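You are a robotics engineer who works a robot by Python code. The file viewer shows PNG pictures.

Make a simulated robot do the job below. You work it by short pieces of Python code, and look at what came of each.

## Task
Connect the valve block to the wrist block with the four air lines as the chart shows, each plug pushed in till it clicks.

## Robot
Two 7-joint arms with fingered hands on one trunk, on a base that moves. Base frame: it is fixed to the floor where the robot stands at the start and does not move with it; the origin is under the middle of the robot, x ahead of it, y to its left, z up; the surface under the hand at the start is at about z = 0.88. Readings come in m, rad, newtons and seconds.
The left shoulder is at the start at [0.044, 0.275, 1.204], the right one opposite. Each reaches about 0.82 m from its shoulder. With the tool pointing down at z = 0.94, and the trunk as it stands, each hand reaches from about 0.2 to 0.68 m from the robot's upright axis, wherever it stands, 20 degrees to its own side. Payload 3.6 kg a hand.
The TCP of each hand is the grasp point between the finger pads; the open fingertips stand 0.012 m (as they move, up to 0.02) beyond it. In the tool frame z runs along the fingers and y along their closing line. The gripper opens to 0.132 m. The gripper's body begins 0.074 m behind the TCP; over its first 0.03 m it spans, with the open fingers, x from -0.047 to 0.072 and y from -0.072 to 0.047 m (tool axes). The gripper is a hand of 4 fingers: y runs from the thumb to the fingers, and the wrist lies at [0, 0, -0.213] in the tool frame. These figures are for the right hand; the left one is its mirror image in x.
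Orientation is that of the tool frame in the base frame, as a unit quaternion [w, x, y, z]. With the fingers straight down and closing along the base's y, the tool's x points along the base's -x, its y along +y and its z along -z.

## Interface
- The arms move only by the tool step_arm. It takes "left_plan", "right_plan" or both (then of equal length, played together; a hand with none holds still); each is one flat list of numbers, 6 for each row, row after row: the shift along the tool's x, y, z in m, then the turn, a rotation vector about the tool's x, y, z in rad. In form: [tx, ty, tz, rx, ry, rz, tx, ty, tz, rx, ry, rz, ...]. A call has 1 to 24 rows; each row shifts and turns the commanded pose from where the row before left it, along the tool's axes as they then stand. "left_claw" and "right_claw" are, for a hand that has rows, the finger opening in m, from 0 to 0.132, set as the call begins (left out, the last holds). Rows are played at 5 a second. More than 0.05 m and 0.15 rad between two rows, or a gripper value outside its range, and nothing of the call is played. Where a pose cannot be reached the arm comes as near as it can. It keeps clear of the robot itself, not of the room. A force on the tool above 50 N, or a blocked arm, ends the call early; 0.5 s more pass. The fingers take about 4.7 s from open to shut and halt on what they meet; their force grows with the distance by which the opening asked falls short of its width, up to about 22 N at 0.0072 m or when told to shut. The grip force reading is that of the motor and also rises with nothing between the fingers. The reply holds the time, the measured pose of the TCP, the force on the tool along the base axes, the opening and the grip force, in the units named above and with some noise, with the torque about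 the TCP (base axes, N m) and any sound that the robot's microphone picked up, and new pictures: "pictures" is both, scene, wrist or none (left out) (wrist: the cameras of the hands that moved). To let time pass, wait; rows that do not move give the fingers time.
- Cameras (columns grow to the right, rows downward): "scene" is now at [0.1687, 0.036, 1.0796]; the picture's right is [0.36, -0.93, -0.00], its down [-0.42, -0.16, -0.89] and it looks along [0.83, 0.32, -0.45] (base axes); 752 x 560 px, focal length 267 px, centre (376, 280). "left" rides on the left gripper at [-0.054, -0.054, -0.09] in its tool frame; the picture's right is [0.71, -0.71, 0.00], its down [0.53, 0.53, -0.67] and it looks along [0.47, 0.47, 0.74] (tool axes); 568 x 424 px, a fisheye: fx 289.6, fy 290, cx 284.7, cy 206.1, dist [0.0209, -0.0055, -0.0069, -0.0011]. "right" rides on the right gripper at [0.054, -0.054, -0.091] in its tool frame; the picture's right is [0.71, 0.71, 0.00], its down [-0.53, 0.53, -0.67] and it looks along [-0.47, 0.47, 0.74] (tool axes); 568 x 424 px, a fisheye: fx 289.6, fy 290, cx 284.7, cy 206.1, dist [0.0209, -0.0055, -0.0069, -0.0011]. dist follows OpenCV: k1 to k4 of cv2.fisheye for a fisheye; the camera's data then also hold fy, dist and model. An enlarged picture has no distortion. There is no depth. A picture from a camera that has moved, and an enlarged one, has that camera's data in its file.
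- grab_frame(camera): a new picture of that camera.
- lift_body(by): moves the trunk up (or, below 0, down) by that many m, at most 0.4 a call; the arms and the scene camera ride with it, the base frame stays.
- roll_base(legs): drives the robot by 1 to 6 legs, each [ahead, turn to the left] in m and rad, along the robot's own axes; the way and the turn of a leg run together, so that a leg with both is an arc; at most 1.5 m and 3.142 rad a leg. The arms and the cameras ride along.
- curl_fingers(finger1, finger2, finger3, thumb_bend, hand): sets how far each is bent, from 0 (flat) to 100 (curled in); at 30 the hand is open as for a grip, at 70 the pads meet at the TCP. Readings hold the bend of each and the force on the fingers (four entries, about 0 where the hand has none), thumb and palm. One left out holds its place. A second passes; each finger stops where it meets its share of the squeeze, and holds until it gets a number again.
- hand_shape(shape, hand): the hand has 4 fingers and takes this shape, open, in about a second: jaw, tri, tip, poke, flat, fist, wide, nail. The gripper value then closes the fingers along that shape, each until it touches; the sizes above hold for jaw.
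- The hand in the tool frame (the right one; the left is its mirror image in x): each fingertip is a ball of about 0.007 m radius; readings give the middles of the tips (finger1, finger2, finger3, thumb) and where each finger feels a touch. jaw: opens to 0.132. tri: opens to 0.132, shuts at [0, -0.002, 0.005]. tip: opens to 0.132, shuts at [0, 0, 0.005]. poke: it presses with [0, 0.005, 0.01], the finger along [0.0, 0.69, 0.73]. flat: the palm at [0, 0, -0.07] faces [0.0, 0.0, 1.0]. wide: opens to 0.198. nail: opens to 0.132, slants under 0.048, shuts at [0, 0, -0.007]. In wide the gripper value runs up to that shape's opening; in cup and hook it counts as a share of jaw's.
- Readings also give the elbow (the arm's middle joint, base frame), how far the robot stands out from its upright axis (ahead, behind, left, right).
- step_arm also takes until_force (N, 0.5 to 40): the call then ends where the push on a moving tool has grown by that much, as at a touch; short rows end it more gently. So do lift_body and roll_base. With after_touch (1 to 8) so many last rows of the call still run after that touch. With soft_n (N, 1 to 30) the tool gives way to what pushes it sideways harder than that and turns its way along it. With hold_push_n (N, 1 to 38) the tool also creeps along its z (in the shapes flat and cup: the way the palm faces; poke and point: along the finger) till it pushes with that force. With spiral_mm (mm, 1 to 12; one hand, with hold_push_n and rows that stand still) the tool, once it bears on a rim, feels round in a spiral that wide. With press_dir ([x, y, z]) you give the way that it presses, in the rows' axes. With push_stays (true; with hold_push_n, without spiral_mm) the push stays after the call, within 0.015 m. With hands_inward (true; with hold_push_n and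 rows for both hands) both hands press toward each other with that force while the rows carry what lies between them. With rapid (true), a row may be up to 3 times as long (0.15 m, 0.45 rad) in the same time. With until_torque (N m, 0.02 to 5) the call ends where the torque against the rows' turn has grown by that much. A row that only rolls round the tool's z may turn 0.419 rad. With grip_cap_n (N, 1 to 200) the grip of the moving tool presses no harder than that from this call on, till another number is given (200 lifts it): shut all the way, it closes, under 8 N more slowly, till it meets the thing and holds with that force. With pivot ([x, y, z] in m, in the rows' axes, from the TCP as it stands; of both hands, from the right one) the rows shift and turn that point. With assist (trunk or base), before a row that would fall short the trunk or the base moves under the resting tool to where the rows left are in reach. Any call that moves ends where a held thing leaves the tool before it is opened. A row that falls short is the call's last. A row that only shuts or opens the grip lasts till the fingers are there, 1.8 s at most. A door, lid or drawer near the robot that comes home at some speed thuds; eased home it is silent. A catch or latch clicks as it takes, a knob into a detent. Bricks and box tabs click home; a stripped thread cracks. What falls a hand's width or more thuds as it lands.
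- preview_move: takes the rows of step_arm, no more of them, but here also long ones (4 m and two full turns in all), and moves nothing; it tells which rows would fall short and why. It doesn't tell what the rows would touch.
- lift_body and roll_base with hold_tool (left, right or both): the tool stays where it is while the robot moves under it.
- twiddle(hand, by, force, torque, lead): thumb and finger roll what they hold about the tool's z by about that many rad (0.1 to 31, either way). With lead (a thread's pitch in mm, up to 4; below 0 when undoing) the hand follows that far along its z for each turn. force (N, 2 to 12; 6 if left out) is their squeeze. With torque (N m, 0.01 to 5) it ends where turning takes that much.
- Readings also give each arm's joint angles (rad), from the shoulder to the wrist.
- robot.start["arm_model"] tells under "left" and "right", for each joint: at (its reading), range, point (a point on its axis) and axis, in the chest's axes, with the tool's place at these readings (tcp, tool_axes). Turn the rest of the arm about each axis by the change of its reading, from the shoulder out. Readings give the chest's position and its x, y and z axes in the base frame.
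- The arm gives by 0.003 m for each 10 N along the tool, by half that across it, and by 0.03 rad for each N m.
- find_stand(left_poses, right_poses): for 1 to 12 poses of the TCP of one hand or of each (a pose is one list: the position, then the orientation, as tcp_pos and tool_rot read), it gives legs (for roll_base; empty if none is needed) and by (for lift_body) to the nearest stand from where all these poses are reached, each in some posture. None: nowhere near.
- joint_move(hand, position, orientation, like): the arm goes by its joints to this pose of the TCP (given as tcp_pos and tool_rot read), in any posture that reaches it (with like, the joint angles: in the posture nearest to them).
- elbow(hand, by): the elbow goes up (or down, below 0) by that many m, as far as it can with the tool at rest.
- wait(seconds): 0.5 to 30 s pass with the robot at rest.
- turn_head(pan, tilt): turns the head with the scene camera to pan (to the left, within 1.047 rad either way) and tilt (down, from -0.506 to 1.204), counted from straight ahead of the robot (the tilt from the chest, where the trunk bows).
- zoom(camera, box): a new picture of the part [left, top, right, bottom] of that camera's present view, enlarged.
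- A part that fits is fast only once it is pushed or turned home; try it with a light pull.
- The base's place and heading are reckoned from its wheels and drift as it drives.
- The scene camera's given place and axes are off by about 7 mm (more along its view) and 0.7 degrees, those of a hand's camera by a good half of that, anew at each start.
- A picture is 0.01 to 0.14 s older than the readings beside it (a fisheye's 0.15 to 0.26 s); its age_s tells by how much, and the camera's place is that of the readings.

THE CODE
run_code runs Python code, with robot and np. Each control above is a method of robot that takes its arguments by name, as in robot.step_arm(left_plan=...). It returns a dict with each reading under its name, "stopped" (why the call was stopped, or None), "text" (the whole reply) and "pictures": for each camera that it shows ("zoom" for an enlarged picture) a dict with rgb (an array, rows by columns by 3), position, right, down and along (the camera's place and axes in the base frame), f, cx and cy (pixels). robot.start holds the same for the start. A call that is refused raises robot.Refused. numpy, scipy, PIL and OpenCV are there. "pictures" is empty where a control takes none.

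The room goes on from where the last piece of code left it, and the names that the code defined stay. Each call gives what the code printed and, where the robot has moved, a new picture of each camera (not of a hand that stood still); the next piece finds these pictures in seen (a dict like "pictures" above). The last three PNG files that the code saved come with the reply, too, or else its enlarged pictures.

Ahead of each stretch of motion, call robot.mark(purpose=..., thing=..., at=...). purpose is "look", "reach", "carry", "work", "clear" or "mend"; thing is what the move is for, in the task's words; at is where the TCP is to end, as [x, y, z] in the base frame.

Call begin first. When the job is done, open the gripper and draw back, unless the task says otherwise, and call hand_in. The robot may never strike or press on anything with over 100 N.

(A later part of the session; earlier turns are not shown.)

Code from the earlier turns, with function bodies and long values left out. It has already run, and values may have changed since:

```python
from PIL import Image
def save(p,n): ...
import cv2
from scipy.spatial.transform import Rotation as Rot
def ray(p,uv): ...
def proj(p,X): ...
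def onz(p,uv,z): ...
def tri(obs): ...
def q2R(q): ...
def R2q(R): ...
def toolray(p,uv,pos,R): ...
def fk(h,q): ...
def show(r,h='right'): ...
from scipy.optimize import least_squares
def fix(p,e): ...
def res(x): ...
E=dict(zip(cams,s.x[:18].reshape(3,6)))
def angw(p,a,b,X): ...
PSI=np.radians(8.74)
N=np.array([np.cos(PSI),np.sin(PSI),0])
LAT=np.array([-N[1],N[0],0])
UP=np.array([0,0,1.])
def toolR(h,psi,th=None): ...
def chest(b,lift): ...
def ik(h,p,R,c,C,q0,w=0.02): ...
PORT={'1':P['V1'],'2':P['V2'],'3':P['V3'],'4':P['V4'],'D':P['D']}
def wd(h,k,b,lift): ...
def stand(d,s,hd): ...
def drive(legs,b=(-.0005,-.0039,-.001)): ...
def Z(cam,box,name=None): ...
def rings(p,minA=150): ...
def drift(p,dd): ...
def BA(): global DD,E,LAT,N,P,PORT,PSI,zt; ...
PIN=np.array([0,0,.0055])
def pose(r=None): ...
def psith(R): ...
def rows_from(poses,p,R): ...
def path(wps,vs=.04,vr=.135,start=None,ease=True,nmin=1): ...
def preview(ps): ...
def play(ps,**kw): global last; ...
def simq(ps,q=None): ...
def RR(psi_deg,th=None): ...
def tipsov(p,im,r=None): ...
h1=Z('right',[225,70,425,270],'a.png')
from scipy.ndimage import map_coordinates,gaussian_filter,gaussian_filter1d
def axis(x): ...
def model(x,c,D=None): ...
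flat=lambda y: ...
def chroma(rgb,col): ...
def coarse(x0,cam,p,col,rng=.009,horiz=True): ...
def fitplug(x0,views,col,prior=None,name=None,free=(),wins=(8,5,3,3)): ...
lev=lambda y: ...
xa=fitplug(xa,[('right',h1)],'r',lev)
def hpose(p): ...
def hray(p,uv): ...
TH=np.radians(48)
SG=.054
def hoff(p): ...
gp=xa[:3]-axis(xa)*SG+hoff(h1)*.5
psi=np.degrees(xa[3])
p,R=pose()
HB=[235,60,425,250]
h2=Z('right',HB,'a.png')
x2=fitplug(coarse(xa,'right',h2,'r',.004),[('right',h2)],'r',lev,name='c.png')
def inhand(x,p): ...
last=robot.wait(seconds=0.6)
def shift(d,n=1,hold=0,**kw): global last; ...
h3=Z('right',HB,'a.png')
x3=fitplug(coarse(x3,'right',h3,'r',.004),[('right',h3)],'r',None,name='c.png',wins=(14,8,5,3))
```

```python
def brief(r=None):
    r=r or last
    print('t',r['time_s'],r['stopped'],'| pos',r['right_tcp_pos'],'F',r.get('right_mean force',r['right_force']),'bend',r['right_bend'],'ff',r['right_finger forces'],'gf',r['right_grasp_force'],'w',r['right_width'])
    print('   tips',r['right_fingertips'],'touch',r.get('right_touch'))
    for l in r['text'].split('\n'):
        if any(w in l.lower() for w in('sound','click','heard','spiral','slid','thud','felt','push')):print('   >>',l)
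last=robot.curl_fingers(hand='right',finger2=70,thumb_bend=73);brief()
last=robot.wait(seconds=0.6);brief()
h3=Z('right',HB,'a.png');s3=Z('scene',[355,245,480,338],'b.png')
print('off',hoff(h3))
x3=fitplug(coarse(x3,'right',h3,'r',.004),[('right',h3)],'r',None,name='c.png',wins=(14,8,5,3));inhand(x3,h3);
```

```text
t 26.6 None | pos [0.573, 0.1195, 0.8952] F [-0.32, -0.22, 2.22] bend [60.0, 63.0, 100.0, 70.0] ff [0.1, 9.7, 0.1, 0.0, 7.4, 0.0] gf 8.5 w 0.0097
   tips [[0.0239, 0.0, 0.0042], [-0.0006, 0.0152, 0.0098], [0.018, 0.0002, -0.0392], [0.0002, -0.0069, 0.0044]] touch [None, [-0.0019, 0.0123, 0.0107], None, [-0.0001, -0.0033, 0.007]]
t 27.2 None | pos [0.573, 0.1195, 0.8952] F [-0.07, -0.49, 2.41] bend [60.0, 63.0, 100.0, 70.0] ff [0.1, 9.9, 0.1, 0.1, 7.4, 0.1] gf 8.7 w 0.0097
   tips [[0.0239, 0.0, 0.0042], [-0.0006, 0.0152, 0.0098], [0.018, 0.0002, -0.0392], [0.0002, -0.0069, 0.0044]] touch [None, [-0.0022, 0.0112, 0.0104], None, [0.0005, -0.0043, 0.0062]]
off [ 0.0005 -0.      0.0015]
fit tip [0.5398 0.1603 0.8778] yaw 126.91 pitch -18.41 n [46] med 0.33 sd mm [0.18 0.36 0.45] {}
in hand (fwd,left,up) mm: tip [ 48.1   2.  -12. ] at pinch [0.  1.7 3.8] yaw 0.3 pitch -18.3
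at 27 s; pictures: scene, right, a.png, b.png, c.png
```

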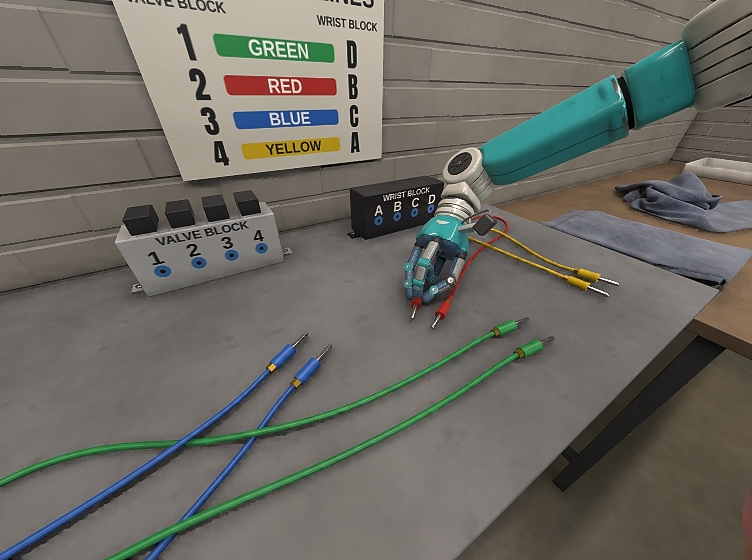

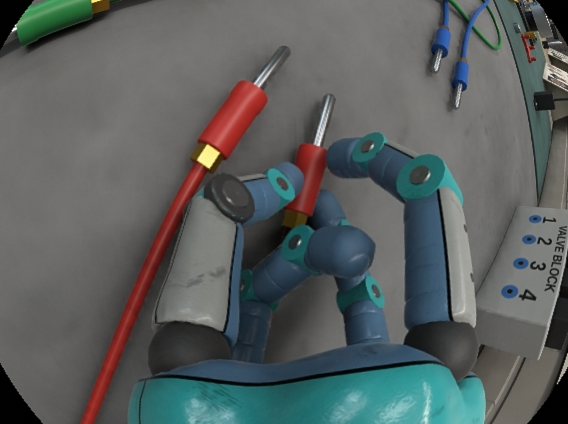

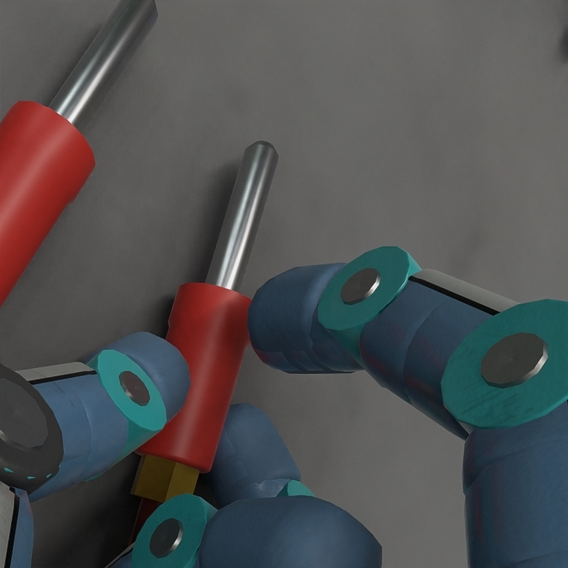

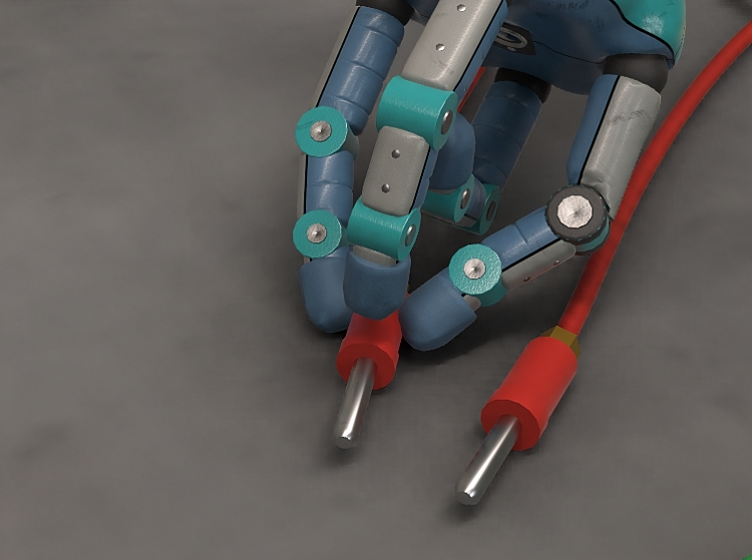

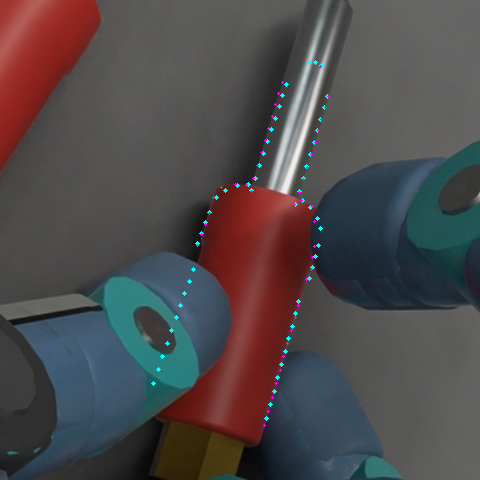

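```python
robot.mark(purpose='mend',thing='red air line plug',at=last['right_tcp_pos'])
last=robot.curl_fingers(hand='right',finger2=65,thumb_bend=65);brief()
last=robot.curl_fingers(hand='right',finger2=75,thumb_bend=75);brief()
last=robot.wait(seconds=0.6);brief()
h3=Z('right',HB,'a.png');s3=Z('scene',[355,245,480,338],'b.png')
print('off',hoff(h3))
x3=fitplug(coarse(x2,'right',h3,'r',.006),[('right',h3)],'r',lev,name='c.png',wins=(20,14,8,5,3));inhand(x3,h3);
```

```text
t 28.5 None | pos [0.5719, 0.1184, 0.8938] F [-0.09, -0.13, 0.98] bend [60.0, 59.0, 100.0, 65.0] ff [0.0, 0.0, 0.0, 0.0, 0.0, 0.1] gf 0.1 w 0.0132
   tips [[0.0239, 0.0, 0.0042], [-0.0003, 0.0237, 0.0071], [0.018, 0.0002, -0.0392], [-0.0002, -0.0165, 0.0051]] touch None
t 29.6 None | pos [0.5723, 0.1182, 0.8951] F [0.12, -0.08, 0.64] bend [60.0, 59.0, 100.0, 77.0] ff [0.1, 7.4, 0.0, 0.0, 9.3, 0.0] gf 8.8 w 0.0099
   tips [[0.0239, 0.0, 0.0042], [-0.0003, 0.0234, 0.0094], [0.018, 0.0002, -0.0392], [0.0003, 0.0037, -0.001]] touch [None, [-0.0019, 0.0187, 0.0087], None, [-0.0018, 0.0059, 0.0052]]
t 30.2 None | pos [0.5724, 0.118, 0.8953] F [-0.76, -0.75, 2.32] bend [60.0, 59.0, 100.0, 75.0] ff [0.1, 7.5, 0.0, 0.1, 9.4, 0.1] gf 8.2 w 0.0098
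   tips [[0.0239, 0.0, 0.0042], [-0.0003, 0.0234, 0.0094], [0.018, 0.0002, -0.0392], [0.0, 0.0055, -0.0002]] touch [None, [-0.0015, 0.0191, 0.0074], None, [-0.0019, 0.0064, 0.0049]]
off [ 0.     -0.0013  0.0014]
fit tip [0.538  0.1595 0.8905] yaw 140.75 pitch 0.54 n [31] med 0.56 sd mm [0.1  0.44 0.55] {}
in hand (fwd,left,up) mm: tip [48.6  3.6  0.4] at pinch [ 0.  -8.6 -0.2] yaw 14.1 pitch 0.7
at 30 s; pictures: scene, a.png, b.png, c.png
```

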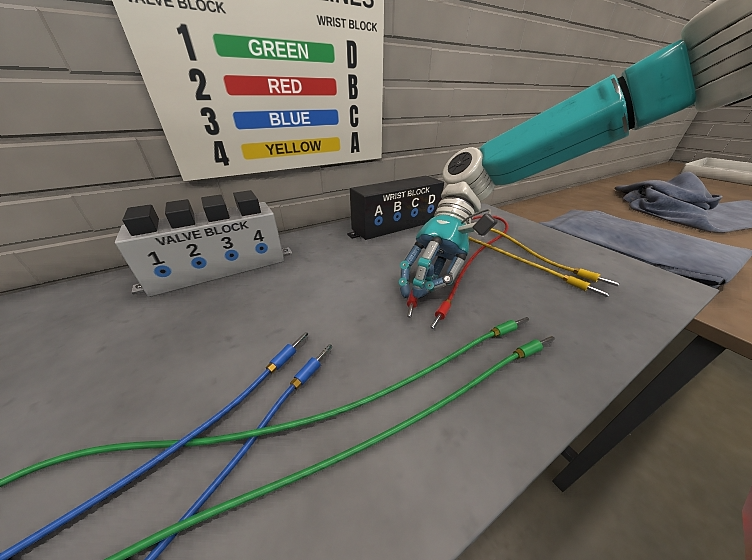

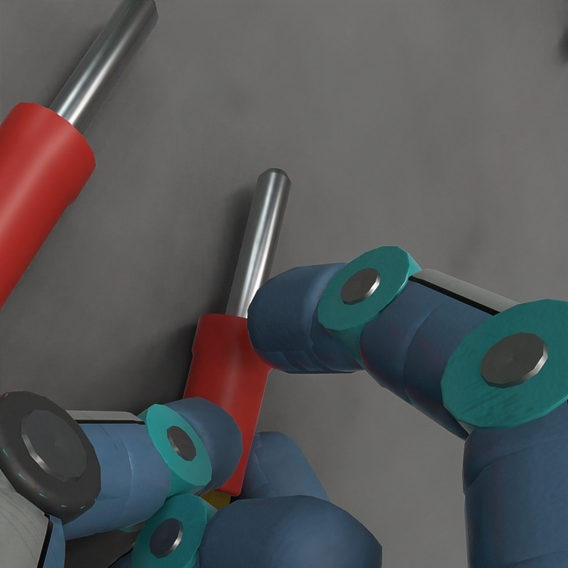

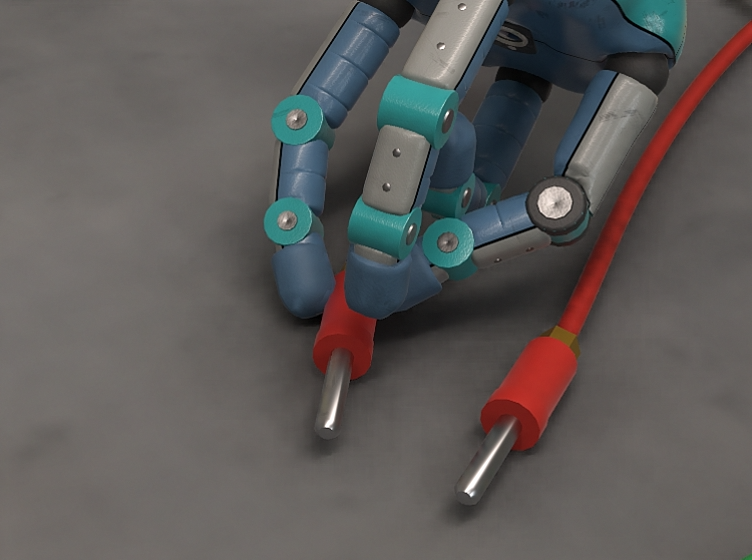

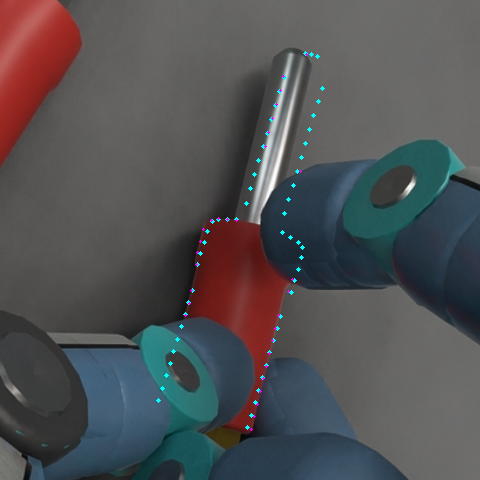

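```python
last=robot.curl_fingers(hand='right',finger2=58,thumb_bend=63);brief()
last=robot.wait(seconds=0.5);brief()
h3=Z('right',HB,'a.png');s3=Z('scene',[355,245,480,338])
print('off',hoff(h3))
x3=fitplug(coarse(x3,'right',h3,'r',.006),[('right',h3)],'r',lev,name='c.png',wins=(20,14,8,5,3));inhand(x3,h3)
x3s=fitplug(coarse(x3,'scene',s3,'r',.008),[('scene',s3)],'r',flat,name='b.png',wins=(14,8,5,3))
```

```text
t 31.5 None | pos [0.572, 0.1191, 0.895] F [0.03, -0.16, 0.5] bend [60.0, 58.0, 100.0, 64.0] ff [0.0, 0.1, 0.1, 0.0, 0.0, 0.1] gf 0.1 w 0.0139
   tips [[0.0239, 0.0, 0.0042], [0.0005, 0.0263, 0.0056], [0.018, 0.0002, -0.0392], [-0.0007, -0.0169, 0.005]] touch None
t 32.0 None | pos [0.572, 0.1192, 0.8951] F [-0.22, 0.52, 0.29] bend [60.0, 57.0, 100.0, 63.0] ff [0.1, 0.0, 0.0, 0.0, 0.1, 0.0] gf 0.0 w 0.0148
   tips [[0.0239, 0.0, 0.0042], [-0.0001, 0.0276, 0.0057], [0.018, 0.0002, -0.0392], [0.0, -0.018, 0.0049]] touch None
off [-0.     -0.0015  0.0012]
fit tip [0.5465 0.1629 0.8886] yaw 132.34 pitch 0.52 n [42] med 0.28 sd mm [0.11 0.31 0.36] {}
in hand (fwd,left,up) mm: tip [45.  -4.7 -1.4] at pinch [ 0.  -9.2 -1.9] yaw 5.7 pitch 0.7
fit tip [0.5435 0.1682 0.8901] yaw 132.36 pitch 0.58 n [53] med 0.18 sd mm [0.09 0.08 0.06] {}
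at 32 s; pictures: scene, right, a.png, c.png, b.png
```

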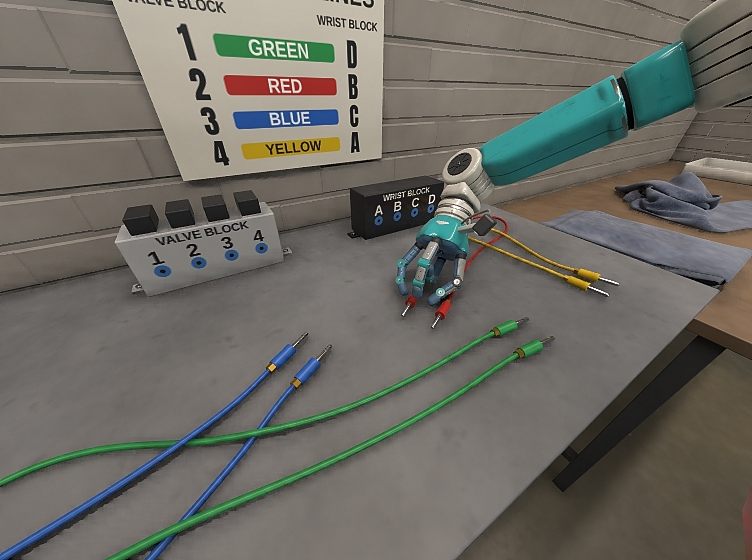

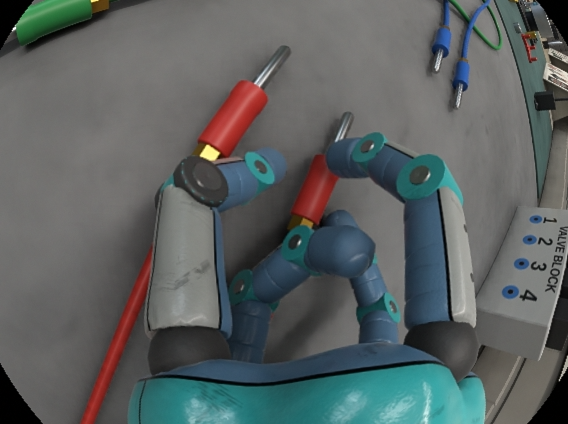

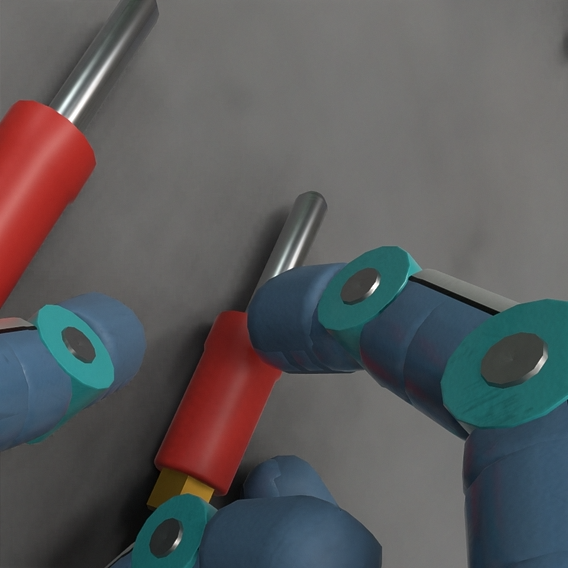

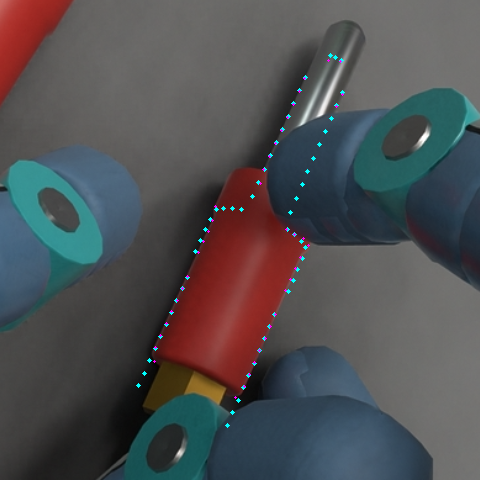

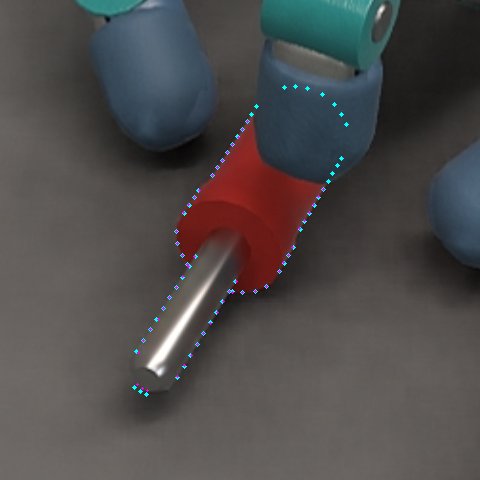

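```python
def nudge(f=0,l=0,u=0,yaw=0,pitch=0,n=1,hold=0,about=None,**kw):
    "mm along the heading / left / up, degrees; turn about the pinch (or about a world point)"
    global last
    p,R=pose();ps_,th_=psith(R);a=np.array([np.cos(ps_),np.sin(ps_),0]);L=np.cross(UP,a);c=p+R@PIN if about is None else about
    d=(a*f+L*l+UP*u)*1e-3;rv=(Rot.from_rotvec(UP*np.radians(yaw))*Rot.from_rotvec(-L*np.radians(pitch))).as_rotvec();ps=[]
    for i in range(1,n+1):
        Q=Rot.from_rotvec(rv*i/n).as_matrix();ps.append((c+d*i/n+Q@(p-c),Q@R))
    last=robot.step_arm(right_plan=rows_from(ps,p,R)+[0.]*6*hold,**kw);return last
nudge(f=-1,l=-9.3,u=-.3,yaw=5.6,n=2)
last=robot.curl_fingers(hand='right',finger2=74,thumb_bend=69);brief()
last=robot.wait(seconds=0.6);brief()
h3=Z('right',HB,'a.png');s3=Z('scene',[355,245,480,338],'b.png')
print('off',hoff(h3))
def nominal(p,f=52.5,l=0,u=0,yaw=0,pitch=0):
    hp,hR=hpose(p);t=TH;M=np.array([[np.cos(t),0,np.sin(t)],[0,-1,0],[np.sin(t),0,-np.cos(t)]])@hR.T
    a=M.T@axis([0,0,0,np.radians(yaw),np.radians(pitch)]);return np.r_[hp+hR@PIN+M.T@np.array([f,l,u])*1e-3,np.arctan2(a[1],a[0]),np.arcsin(a[2])]
x3=fitplug(coarse(nominal(h3),'right',h3,'r',.005),[('right',h3)],'r',lev,name='c.png',wins=(14,8,5,3));inhand(x3,h3);
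```

```text
t 34.0 None | pos [0.5813, 0.124, 0.893] F [0.13, 0.05, -0.01] bend [60.0, 67.0, 100.0, 69.0] ff [0.2, 3.6, 0.1, 0.0, 3.3, 0.0] gf 3.6 w 0.0111
   tips [[0.0239, 0.0, 0.0042], [-0.0005, 0.0119, 0.0061], [0.018, 0.0002, -0.0392], [0.0005, -0.0103, 0.0069]] touch [None, [-0.0004, 0.0065, 0.0072], None, [-0.0014, -0.005, 0.0071]]
t 34.6 None | pos [0.5811, 0.1239, 0.893] F [-0.22, 0.03, 0.52] bend [60.0, 65.0, 100.0, 69.0] ff [0.0, 5.9, 0.0, 0.0, 6.1, 0.1] gf 6.5 w 0.0101
   tips [[0.0239, 0.0, 0.0042], [0.0003, 0.0134, 0.0055], [0.018, 0.0002, -0.0392], [0.0, -0.0082, 0.0044]] touch [None, [-0.0012, 0.0102, 0.0073], None, [-0.001, -0.0036, 0.0055]]
off [-0.0006 -0.0007  0.0003]
fit tip [0.547  0.1693 0.8882] yaw 128.54 pitch 0.55 n [39] med 0.19 sd mm [0.07 0.3  0.32] {}
in hand (fwd,left,up) mm: tip [52.3 -4.6 -0.8] at pinch [ 0.  -1.  -1.4] yaw -3.9 pitch 0.6
at 35 s; pictures: scene, right, a.png, b.png, c.png
```

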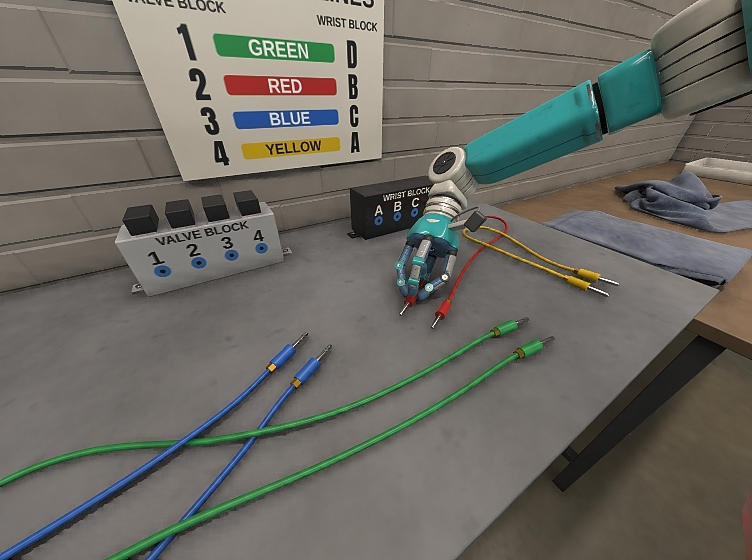

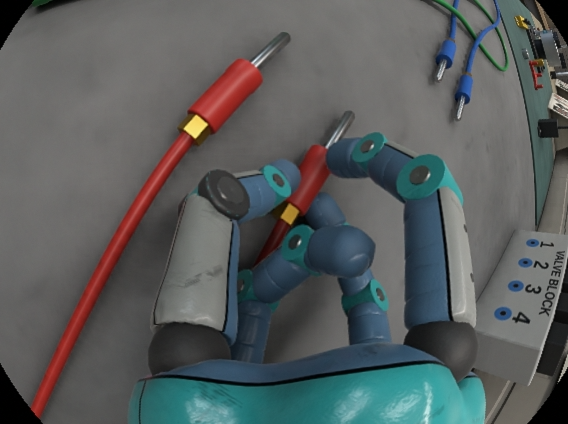

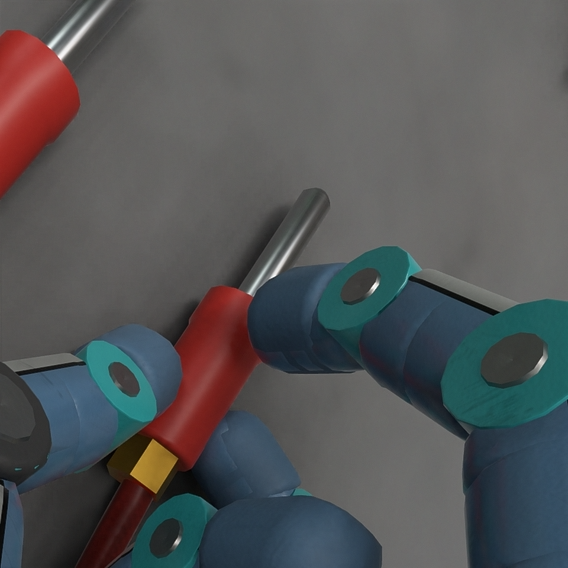

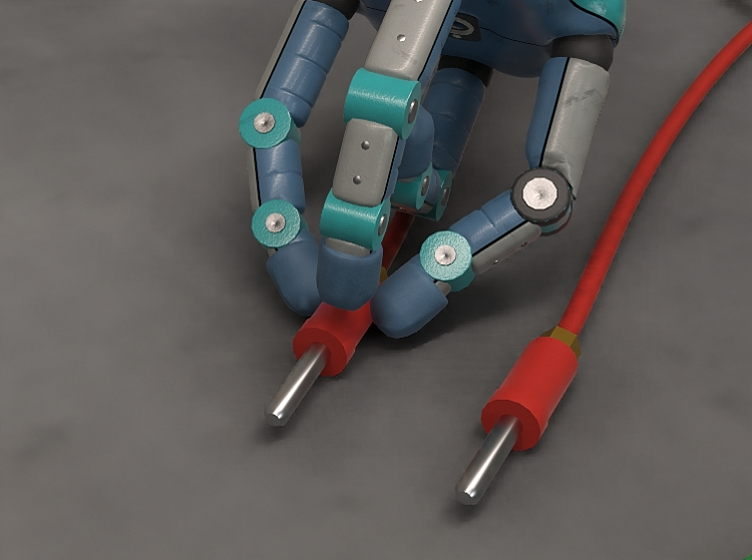

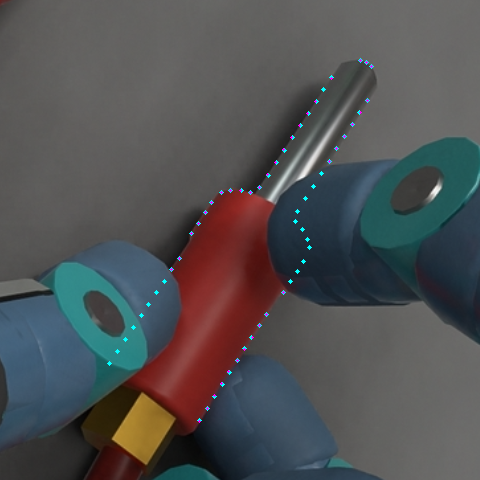

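```python
robot.mark(purpose='carry',thing='red air line plug',at=[float(x) for x in PORT['B']-N*.07])
nudge(u=40,n=4,yaw=-6);brief()
h4=Z('right',HB,'a.png');s4=Z('scene',[345,215,470,308],'b.png')
print('off',hoff(h4))
x4=fitplug(coarse(nominal(h4,52.3,-4.6,-.8,-3.9),'right',h4,'r',.003),[('right',h4)],'r',None,name='c.png',wins=(14,8,5,3));inhand(x4,h4);
```

```text
t 35.7 None | pos [0.5797, 0.123, 0.9334] F [0.2, 0.7, -0.9] bend [60.0, 65.0, 100.0, 69.0] ff [0.0, 5.7, 0.1, 0.0, 5.8, 0.1] gf 5.5 w 0.01
   tips [[0.0239, 0.0, 0.0042], [0.0003, 0.0134, 0.0055], [0.018, 0.0002, -0.0392], [0.0, -0.0082, 0.0044]] touch [None, [-0.001, 0.0097, 0.0069], None, [-0.0005, -0.0042, 0.0058]]
off [-0.001  -0.0005  0.0004]
fit tip [0.5489 0.1701 0.9309] yaw 126.66 pitch 3.53 n [41] med 0.27 sd mm [0.08 0.32 0.33] {}
in hand (fwd,left,up) mm: tip [52.3 -2.2  1.7] at pinch [ 0.  -2.4 -1.6] yaw 0.2 pitch 3.6
at 36 s; pictures: scene, right, a.png, b.png, c.png
```

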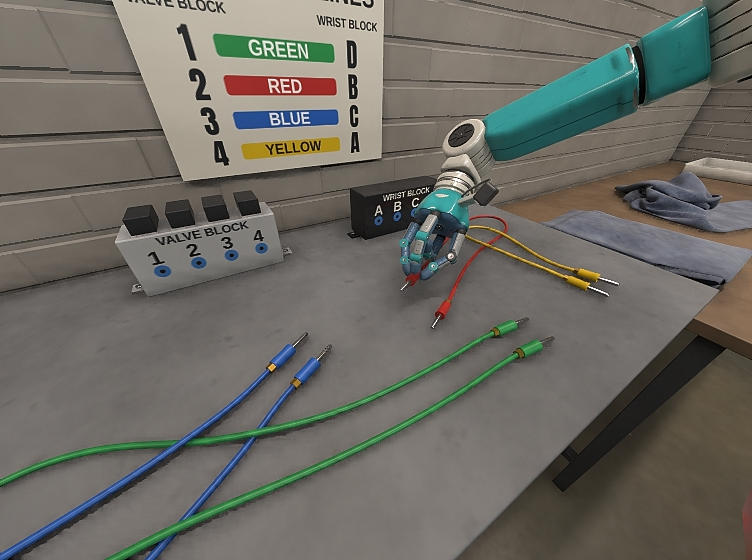

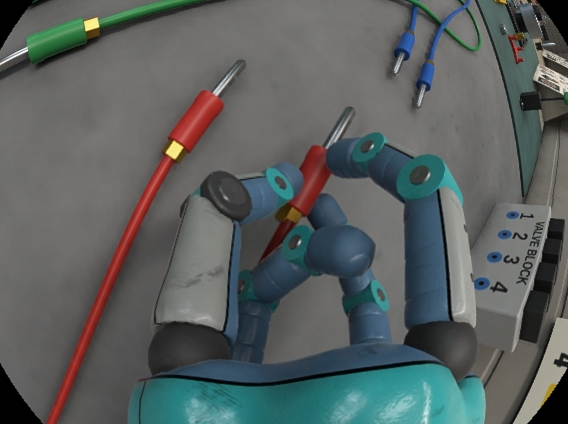

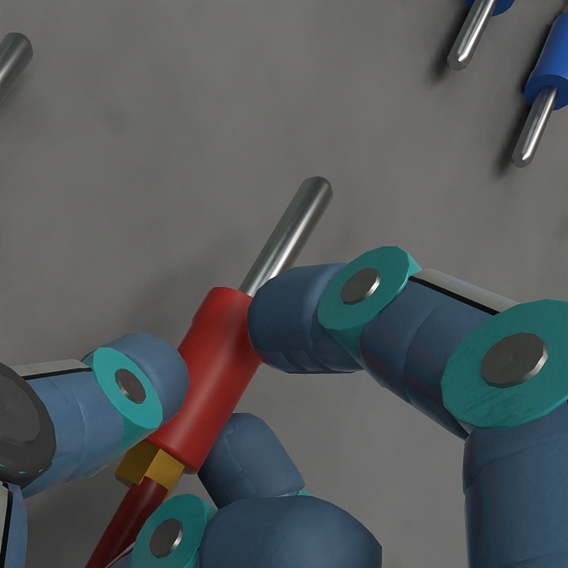

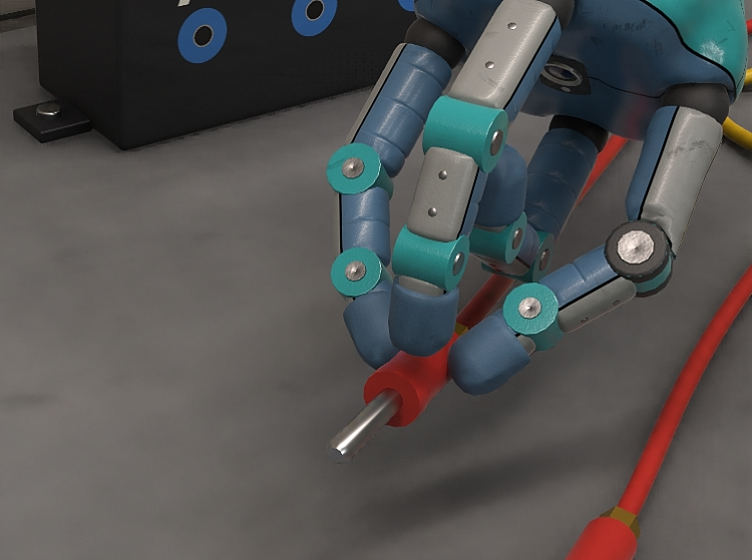

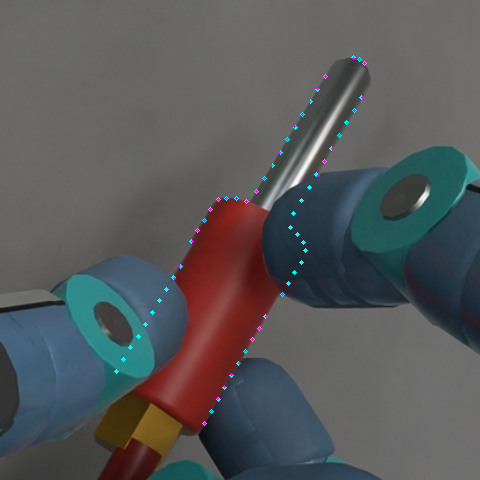

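```python
PD=np.degrees(PSI)
def pre(k,gap=.02):return PORT[k]-N*(.053+gap)-UP*.001
ps=path([([.65,.125,.935],RR(80)),([.71,.07,.93],RR(35)),(pre('B'),RR(PD,46))],vs=.03,vr=.125)
print(len(ps),preview(ps));simq(ps);
```

```text
18 every row is in reach
right fingertips at the last pose, as now bent (base frame): [[0.763, 0.04, 0.938], [0.749, 0.023, 0.92], [0.727, 0.034, 0.964], [0.745, 0.045, 0.92]]
0 [ 0.7   1.28 -1.17  1.46  2.37 -1.17 -0.33] e 0.000 0.000 m 0.49 [ 0.46 -0.14  1.22]
3 [ 0.63  1.36 -1.13  1.54  2.47 -0.9  -0.16] e 0.000 0.000 m 0.40 [ 0.44 -0.16  1.23]
6 [ 0.57  1.42 -1.12  1.66  2.48 -0.57  0.07] e 0.000 0.000 m 0.38 [ 0.43 -0.18  1.24]
9 [ 0.61  1.48 -1.25  1.77  2.47 -0.2   0.34] e 0.000 0.000 m 0.40 [ 0.42 -0.18  1.26]
12 [ 0.92  1.51 -1.68  1.84  2.59  0.19  0.53] e 0.000 0.001 m 0.27 [ 0.44 -0.17  1.29]
15 [ 1.32  1.39 -2.19  1.84  2.85  0.5   0.72] e 0.000 0.001 m 0.01 [ 0.48 -0.13  1.32]
17 [ 1.55  1.19 -2.57  1.79  2.86  0.64  1.11] e 0.001 0.020 m 0.00 [ 0.52 -0.07  1.34]
at 36 s; pictures: scene
```

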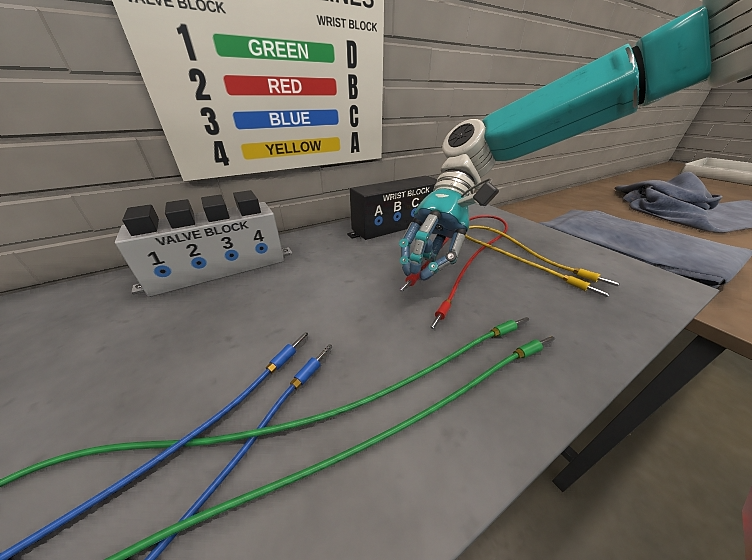

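```python
ps=path([([.63,.11,.965],RR(85,28)),([.70,.06,.96],RR(35,30)),(pre('B'),RR(PD,46))],vs=.03,vr=.125)
print(len(ps),preview(ps));simq(ps);
r=robot.preview_move(right_plan=rows_from(ps,*pose()));print({k:v for k,v in r.items() if k not in('text','pictures')})
```

```text
19 every row is in reach
right fingertips at the last pose, as now bent (base frame): [[0.763, 0.039, 0.938], [0.75, 0.023, 0.92], [0.728, 0.033, 0.964], [0.745, 0.044, 0.92]]
0 [ 0.72  1.29 -1.18  1.5   2.34 -1.16 -0.29] e 0.000 0.000 m 0.52 [ 0.46 -0.15  1.23]
3 [ 0.78  1.45 -1.23  1.73  2.19 -0.87  0.15] e 0.000 0.000 m 0.68 [ 0.44 -0.17  1.27]
6 [ 0.88  1.53 -1.31  1.86  1.92 -0.71  0.7 ] e 0.000 0.000 m 0.66 [ 0.44 -0.17  1.3 ]
9 [ 0.91  1.55 -1.37  1.88  1.68 -0.62  1.22] e 0.000 0.000 m 0.63 [ 0.44 -0.17  1.3 ]
12 [ 0.89  1.56 -1.37  1.88  1.39 -0.55  1.78] e 0.000 0.000 m 0.63 [ 0.43 -0.18  1.3 ]
15 [ 0.72  1.51 -1.23  1.87  0.85 -0.56  2.47] e 0.000 0.001 m 0.53 [ 0.43 -0.18  1.28]
18 [ 0.32  1.28 -0.77  1.8   0.37 -0.72  2.78] e 0.000 0.000 m 0.22 [ 0.4  -0.18  1.19]
{'stopped': None, 'every row is in reach': '', 'right fingertips at the last pose, as now bent (base frame)': [[0.763, 0.039, 0.938], [0.75, 0.023, 0.92], [0.728, 0.033, 0.964], [0.745, 0.044, 0.92]]}
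at 36 s; pictures: scene
```

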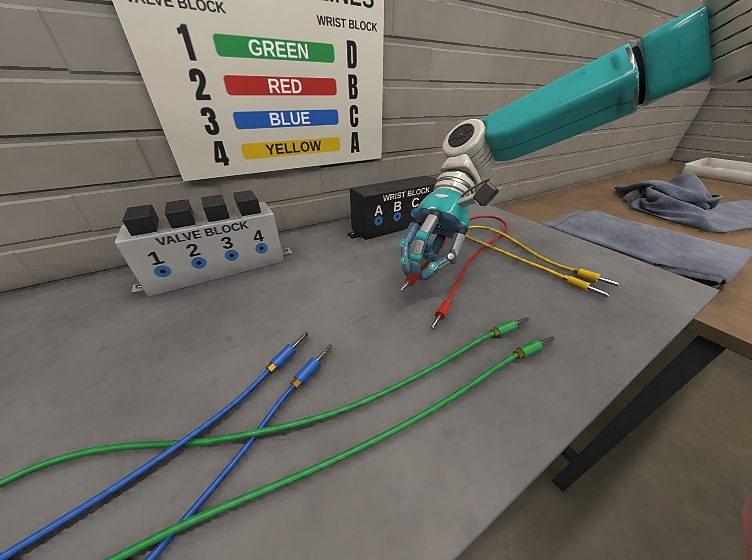

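```python
ps=path([([.63,.11,.955],RR(85,33)),([.70,.06,.95],RR(35,34)),(pre('B'),RR(PD,45))],vs=.03,vr=.125)
play(ps);show(last)
def sbox(X,w=125):
    u=proj(fix(robot.grab_frame(camera='scene')['pictures']['scene'],E['scene']),X)[0]
    return [u[0]-w/2,u[1]-w*.372,u[0]+w/2,u[1]+w*.372]
h5=Z('right',[235,30,455,250],'a.png');s5=Z('scene',sbox(PORT['B']-N*.03),'b.png')
```

```text
t 40.0 stopped None
  tcp_pos [0.7444, 0.0353, 0.9247]
  tool_rot [-0.03, 0.92, 0.074, 0.383]
  force [-0.6, 0.5, -0.3]
  ft_torque [-0.02, -0.02, -0.01]
  width 0.0098
  grasp_force 5.4
  bend [60.0, 65.0, 100.0, 69.0]
  finger forces [0.1, 5.5, 0.0, 0.0, 5.8, 0.0]
  fingertips [[0.0239, 0.0, 0.0042], [-0.0002, 0.015, 0.0071], [0.018, 0.0002, -0.0392], [0.0003, -0.0067, 0.0055]]
  joint angles [0.461, 1.351, -0.981, 1.813, 0.351, -0.693, 2.937]
  elbow [0.4209, -0.1769, 1.2152]
  right_touch [None, [-0.0011, 0.0093, 0.0072], None, [-0.0012, -0.0028, 0.0059]]
  right joints allow a turn about the tool's z of [2.094, -6.283]
  robot x, y, heading [0.1158, 0.32, 0.342]
  chest position [0.1143, 0.3234, 1.279]
  head pan, tilt [-0.721, 0.618]
at 40 s; pictures: scene, right, a.png, b.png
```

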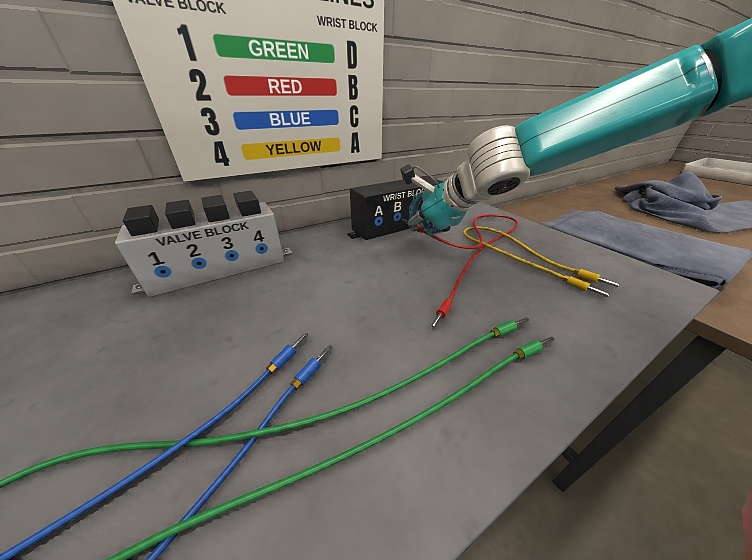

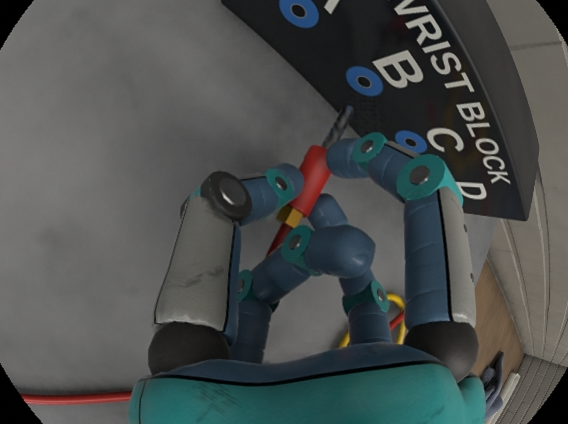

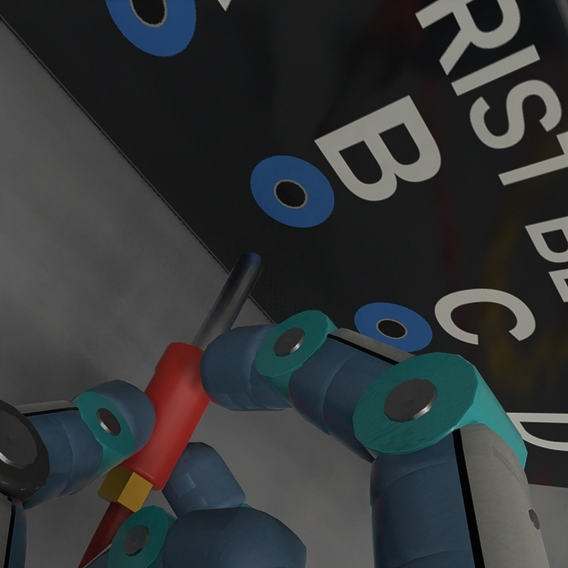

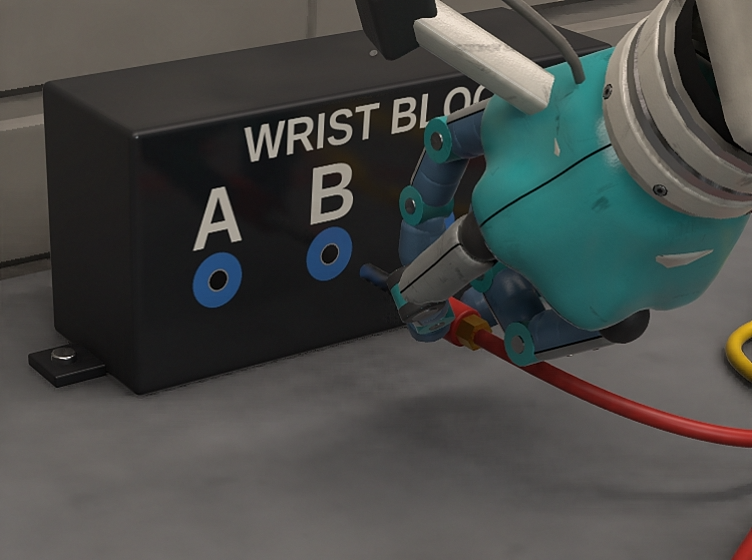

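```python
RING=.010
def moved(c,y,cen):
    Q=Rot.from_rotvec(y[3:6]).as_matrix();q=dict(c);q['position']=cen+Q@(c['position']-cen)+y[:3]
    for k in('right','down','along'):q[k]=Q@c[k]
    return q
def align(cam,pics,k,name=None,freeR=False):
    keys='1234' if k in'1234' else 'ABCD';cs=[fix(p,E[cam]) for p in pics];cen=PORT[k];y=np.zeros(7)
    an=np.linspace(0,2*np.pi,48,endpoint=False);e=np.cos(an)[:,None]*LAT+np.sin(an)[:,None]*UP
    Cn=np.repeat([PORT[j] for j in keys],48,0);En=np.tile(e,(4,1));Tn=np.cross(N,En)
    chs=[]
    for c in cs:
        f=gaussian_filter(c['rgb'].astype(np.float32),(.7,.7,0));chs.append((f[...,2]-f[...,0],f.sum(2)/3+15))
    c=cs[0];M=gaussian_filter(np.clip((chs[0][0]/chs[0][1]-.2)/.5,0,1),1.5);best=(-1e9,0)
    for a in np.arange(-.008,.0081,.0008):
        for b in np.arange(-.008,.0081,.0008):
            d=a*c['right']+b*c['down'];sc=map_coordinates(M,proj(c,Cn+En*.008-d).T[::-1],order=1).sum()-map_coordinates(M,proj(c,Cn+En*.012-d).T[::-1],order=1).sum()-map_coordinates(M,proj(c,Cn+En*.002-d).T[::-1],order=1).sum()
            if sc>best[0]:best=(sc,d)
    y[:3]=best[1]
    for W in(10,5,3):
        obs=[]
        for c,(ch,S) in zip(cs,chs):
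            q=moved(c,y,cen);pts=Cn+En*(RING+y[6]);uv=proj(q,pts);t=proj(q,pts+Tn*1e-4)-uv;t/=np.linalg.norm(t,axis=1)[:,None];n=np.stack([t[:,1],-t[:,0]],1);n*=np.sign(((uv-proj(q,Cn))*n).sum(1))[:,None]
            ts=np.arange(-W-5,W+5.01,.25);idx=[];qq=[]
            for i in range(len(pts)):
                L=uv[i]+ts[:,None]*n[i]
                if L.min()<0 or L[:,0].max()>ch.shape[1]-1 or L[:,1].max()>ch.shape[0]-1:continue
                pr=map_coordinates(ch,L.T[::-1],order=1);ss=map_coordinates(S,L.T[::-1],order=1);g=-gaussian_filter1d(pr,3,order=1);j=20+np.argmax(g[20:-20])
                if pr[j-14]/ss[j-14]<.62 or pr[j+14]>.25*pr[j-14]:continue
                idx.append(i);qq.append(L[j])
            obs.append((c,np.array(idx,int),np.array(qq).reshape(-1,2),n[idx]))
        def res(y):
            o=[]
            for c,idx,qq,n in obs:
                if len(idx):o+=list(((proj(moved(c,y,cen),Cn[idx]+En[idx]*(RING+y[6]))-qq)*n).sum(1))
            o=np.array(o);fs=max(.7,W/5)
            return np.r_[np.sign(o)*fs*np.sqrt(np.log1p((o/fs)**2)),y[:3]/.003,y[3:6]/(.006 if cam=='right' else .002),y[6]/(.001 if freeR else .00002)]
        s=least_squares(res,y,x_scale=.001);y=s.x
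    print('align',cam,(y[:3]*1e3).round(2),np.degrees(y[3:6]).round(2),'R %.2f'%((RING+y[6])*1e3),'n',[len(o[1]) for o in obs],'med %.2f'%np.median(np.abs(s.fun)))
    return lambda p:moved(fix(p,E[cam]),y,cen)
def rel(X,k):d=X-PORT[k];return (np.array([d@N,d@LAT,d[2]])*1e3).round(2)
def relx(x,k):print('  rel port (fwd,left,up) mm',rel(x[:3],k),'yaw %.1f pitch %.1f'%(np.degrees(x[3]-PSI),np.degrees(x[4])))
hA=Z('right',[260,0,440,180]);hP=Z('right',[265,85,415,235],'a.png')
aR=align('right',[hA],'B',freeR=True);aS=align('scene',[s5],'B',freeR=True)
x5=fitplug(coarse(nominal(hP,52.3,-2.2,1.7,0,3.6),None,aR(hP),'r',.004),[(None,aR(hP))],'r',None,name='c.png',wins=(14,8,5,3));relx(x5,'B')
print(proj(aS(s5),[x5[:3],x5[:3]-axis(x5)*.068]))
def crop(p,c,half=60,k=5,name='b.png',marks=()):
    lo=np.array(c)-half;im=cv2.warpAffine(p['rgb'],np.array([[k,0,-lo[0]*k],[0,k,-lo[1]*k]],float),(2*half*k,2*half*k),flags=cv2.INTER_CUBIC)
    im=(255*(im/255.)**.6).astype(np.uint8)
    for u in marks:cv2.circle(im,tuple(int(round(v)) for v in (np.array(u)-lo)*k),2,(0,255,0),-1)
    if name:Image.fromarray(im).save(name)
    return im
crop(s5,(420,290),80,4,marks=proj(aS(s5),model(x5,aS(s5))[0]));
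```

```text
align right [ 1.69  2.08 -0.36] [0.25 0.17 0.44] R 10.54 n [144] med 0.05
align scene [-0. -0. -0.] [ 0. -0.  0.] R 10.00 n [103] med 0.74
fit tip [0.8006 0.0455 0.9199] yaw 10.99 pitch -0.10 n [40] med 0.23 sd mm [0.23 0.12 0.28] {}
  rel port (fwd,left,up) mm [-18.15  -1.24  -1.72] yaw 1.1 pitch -0.1
[[359.4171 272.7275]
 [477.8586 338.3727]]
at 40 s; pictures: a.png, c.png, b.png
```

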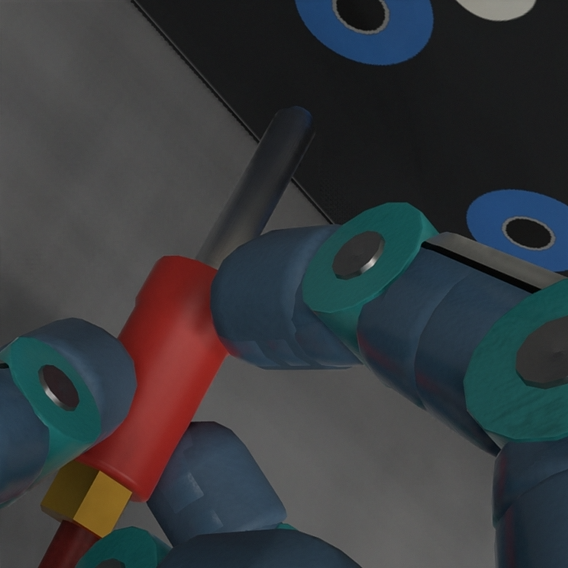

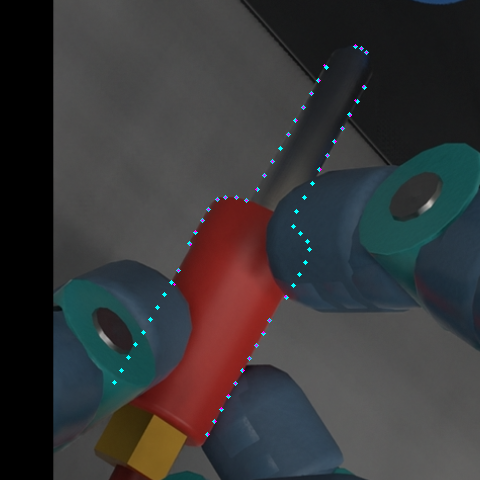

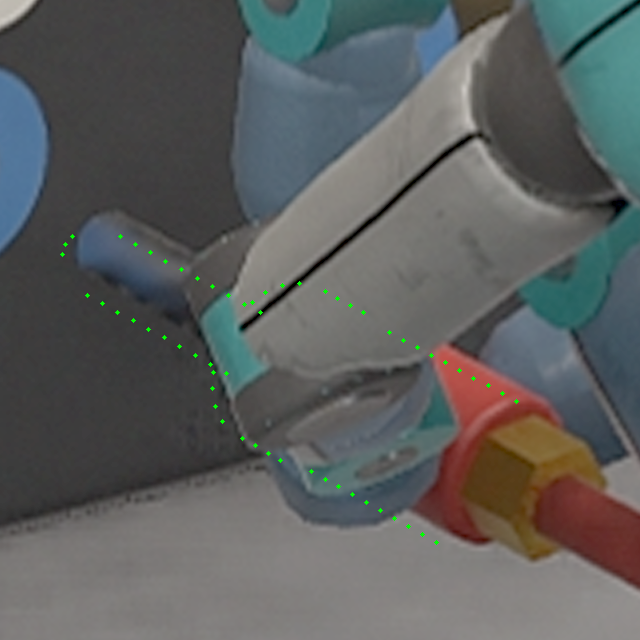

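```python
RING=.0105
from scipy.optimize import least_squares as _ls
def least_squares(f,x0,**kw):
    x0=np.array(x0,float)
    if np.abs(x0).max()<1e-4:x0=x0+1e-4
    return _ls(f,x0,**kw)
aR=align('right',[hA],'B');aS=align('scene',[s5],'B')
x5=fitplug(x5,[(None,aR(hP))],'r',None);relx(x5,'B')
print(proj(aR(hP),[x5[:3],x5[:3]-axis(x5)*.068]))
u=proj(aR(hP),[x5[:3],x5[:3]-axis(x5)*.068])
Tp,e1=tri([(aR(hP),u[0]),(aS(s5),(362.5,267))]);Nu,e2=tri([(aR(hP),u[1]),(aS(s5),(479.5,335.8))])
d=Tp-Nu;print(rel(Tp,'B'),e1,rel(Nu,'B'),e2,np.linalg.norm(d))
x6=np.r_[Tp,np.arctan2(d[1],d[0]),np.arcsin(d[2]/np.linalg.norm(d))];relx(x6,'B')
crop(s5,(420,290),80,4,marks=proj(aS(s5),model(x6,aS(s5))[0]));
```

```text
align right [ 1.74  2.07 -0.4 ] [0.23 0.06 0.4 ] R 10.51 n [144] med 0.17
align scene [ 1.24 -0.71 -0.34] [-0.   -0.01  0.01] R 10.50 n [103] med 0.02
fit tip [0.8006 0.0456 0.9199] yaw 10.98 pitch 0.05 n [40] med 0.22 sd mm [0.23 0.12 0.28] {}
  rel port (fwd,left,up) mm [-18.13  -1.21  -1.74] yaw 1.1 pitch 0.0
[[300.4429 114.7502]
 [ 68.4868 531.765 ]]
[-21.94   0.97   2.62] [0.0005 0.0005] [-86.56  -2.16  -0.27] [0.0005 0.0005] 0.06475954091497961
  rel port (fwd,left,up) mm [-21.94   0.97   2.62] yaw 2.8 pitch 2.6
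at 40 s; pictures: b.png
```

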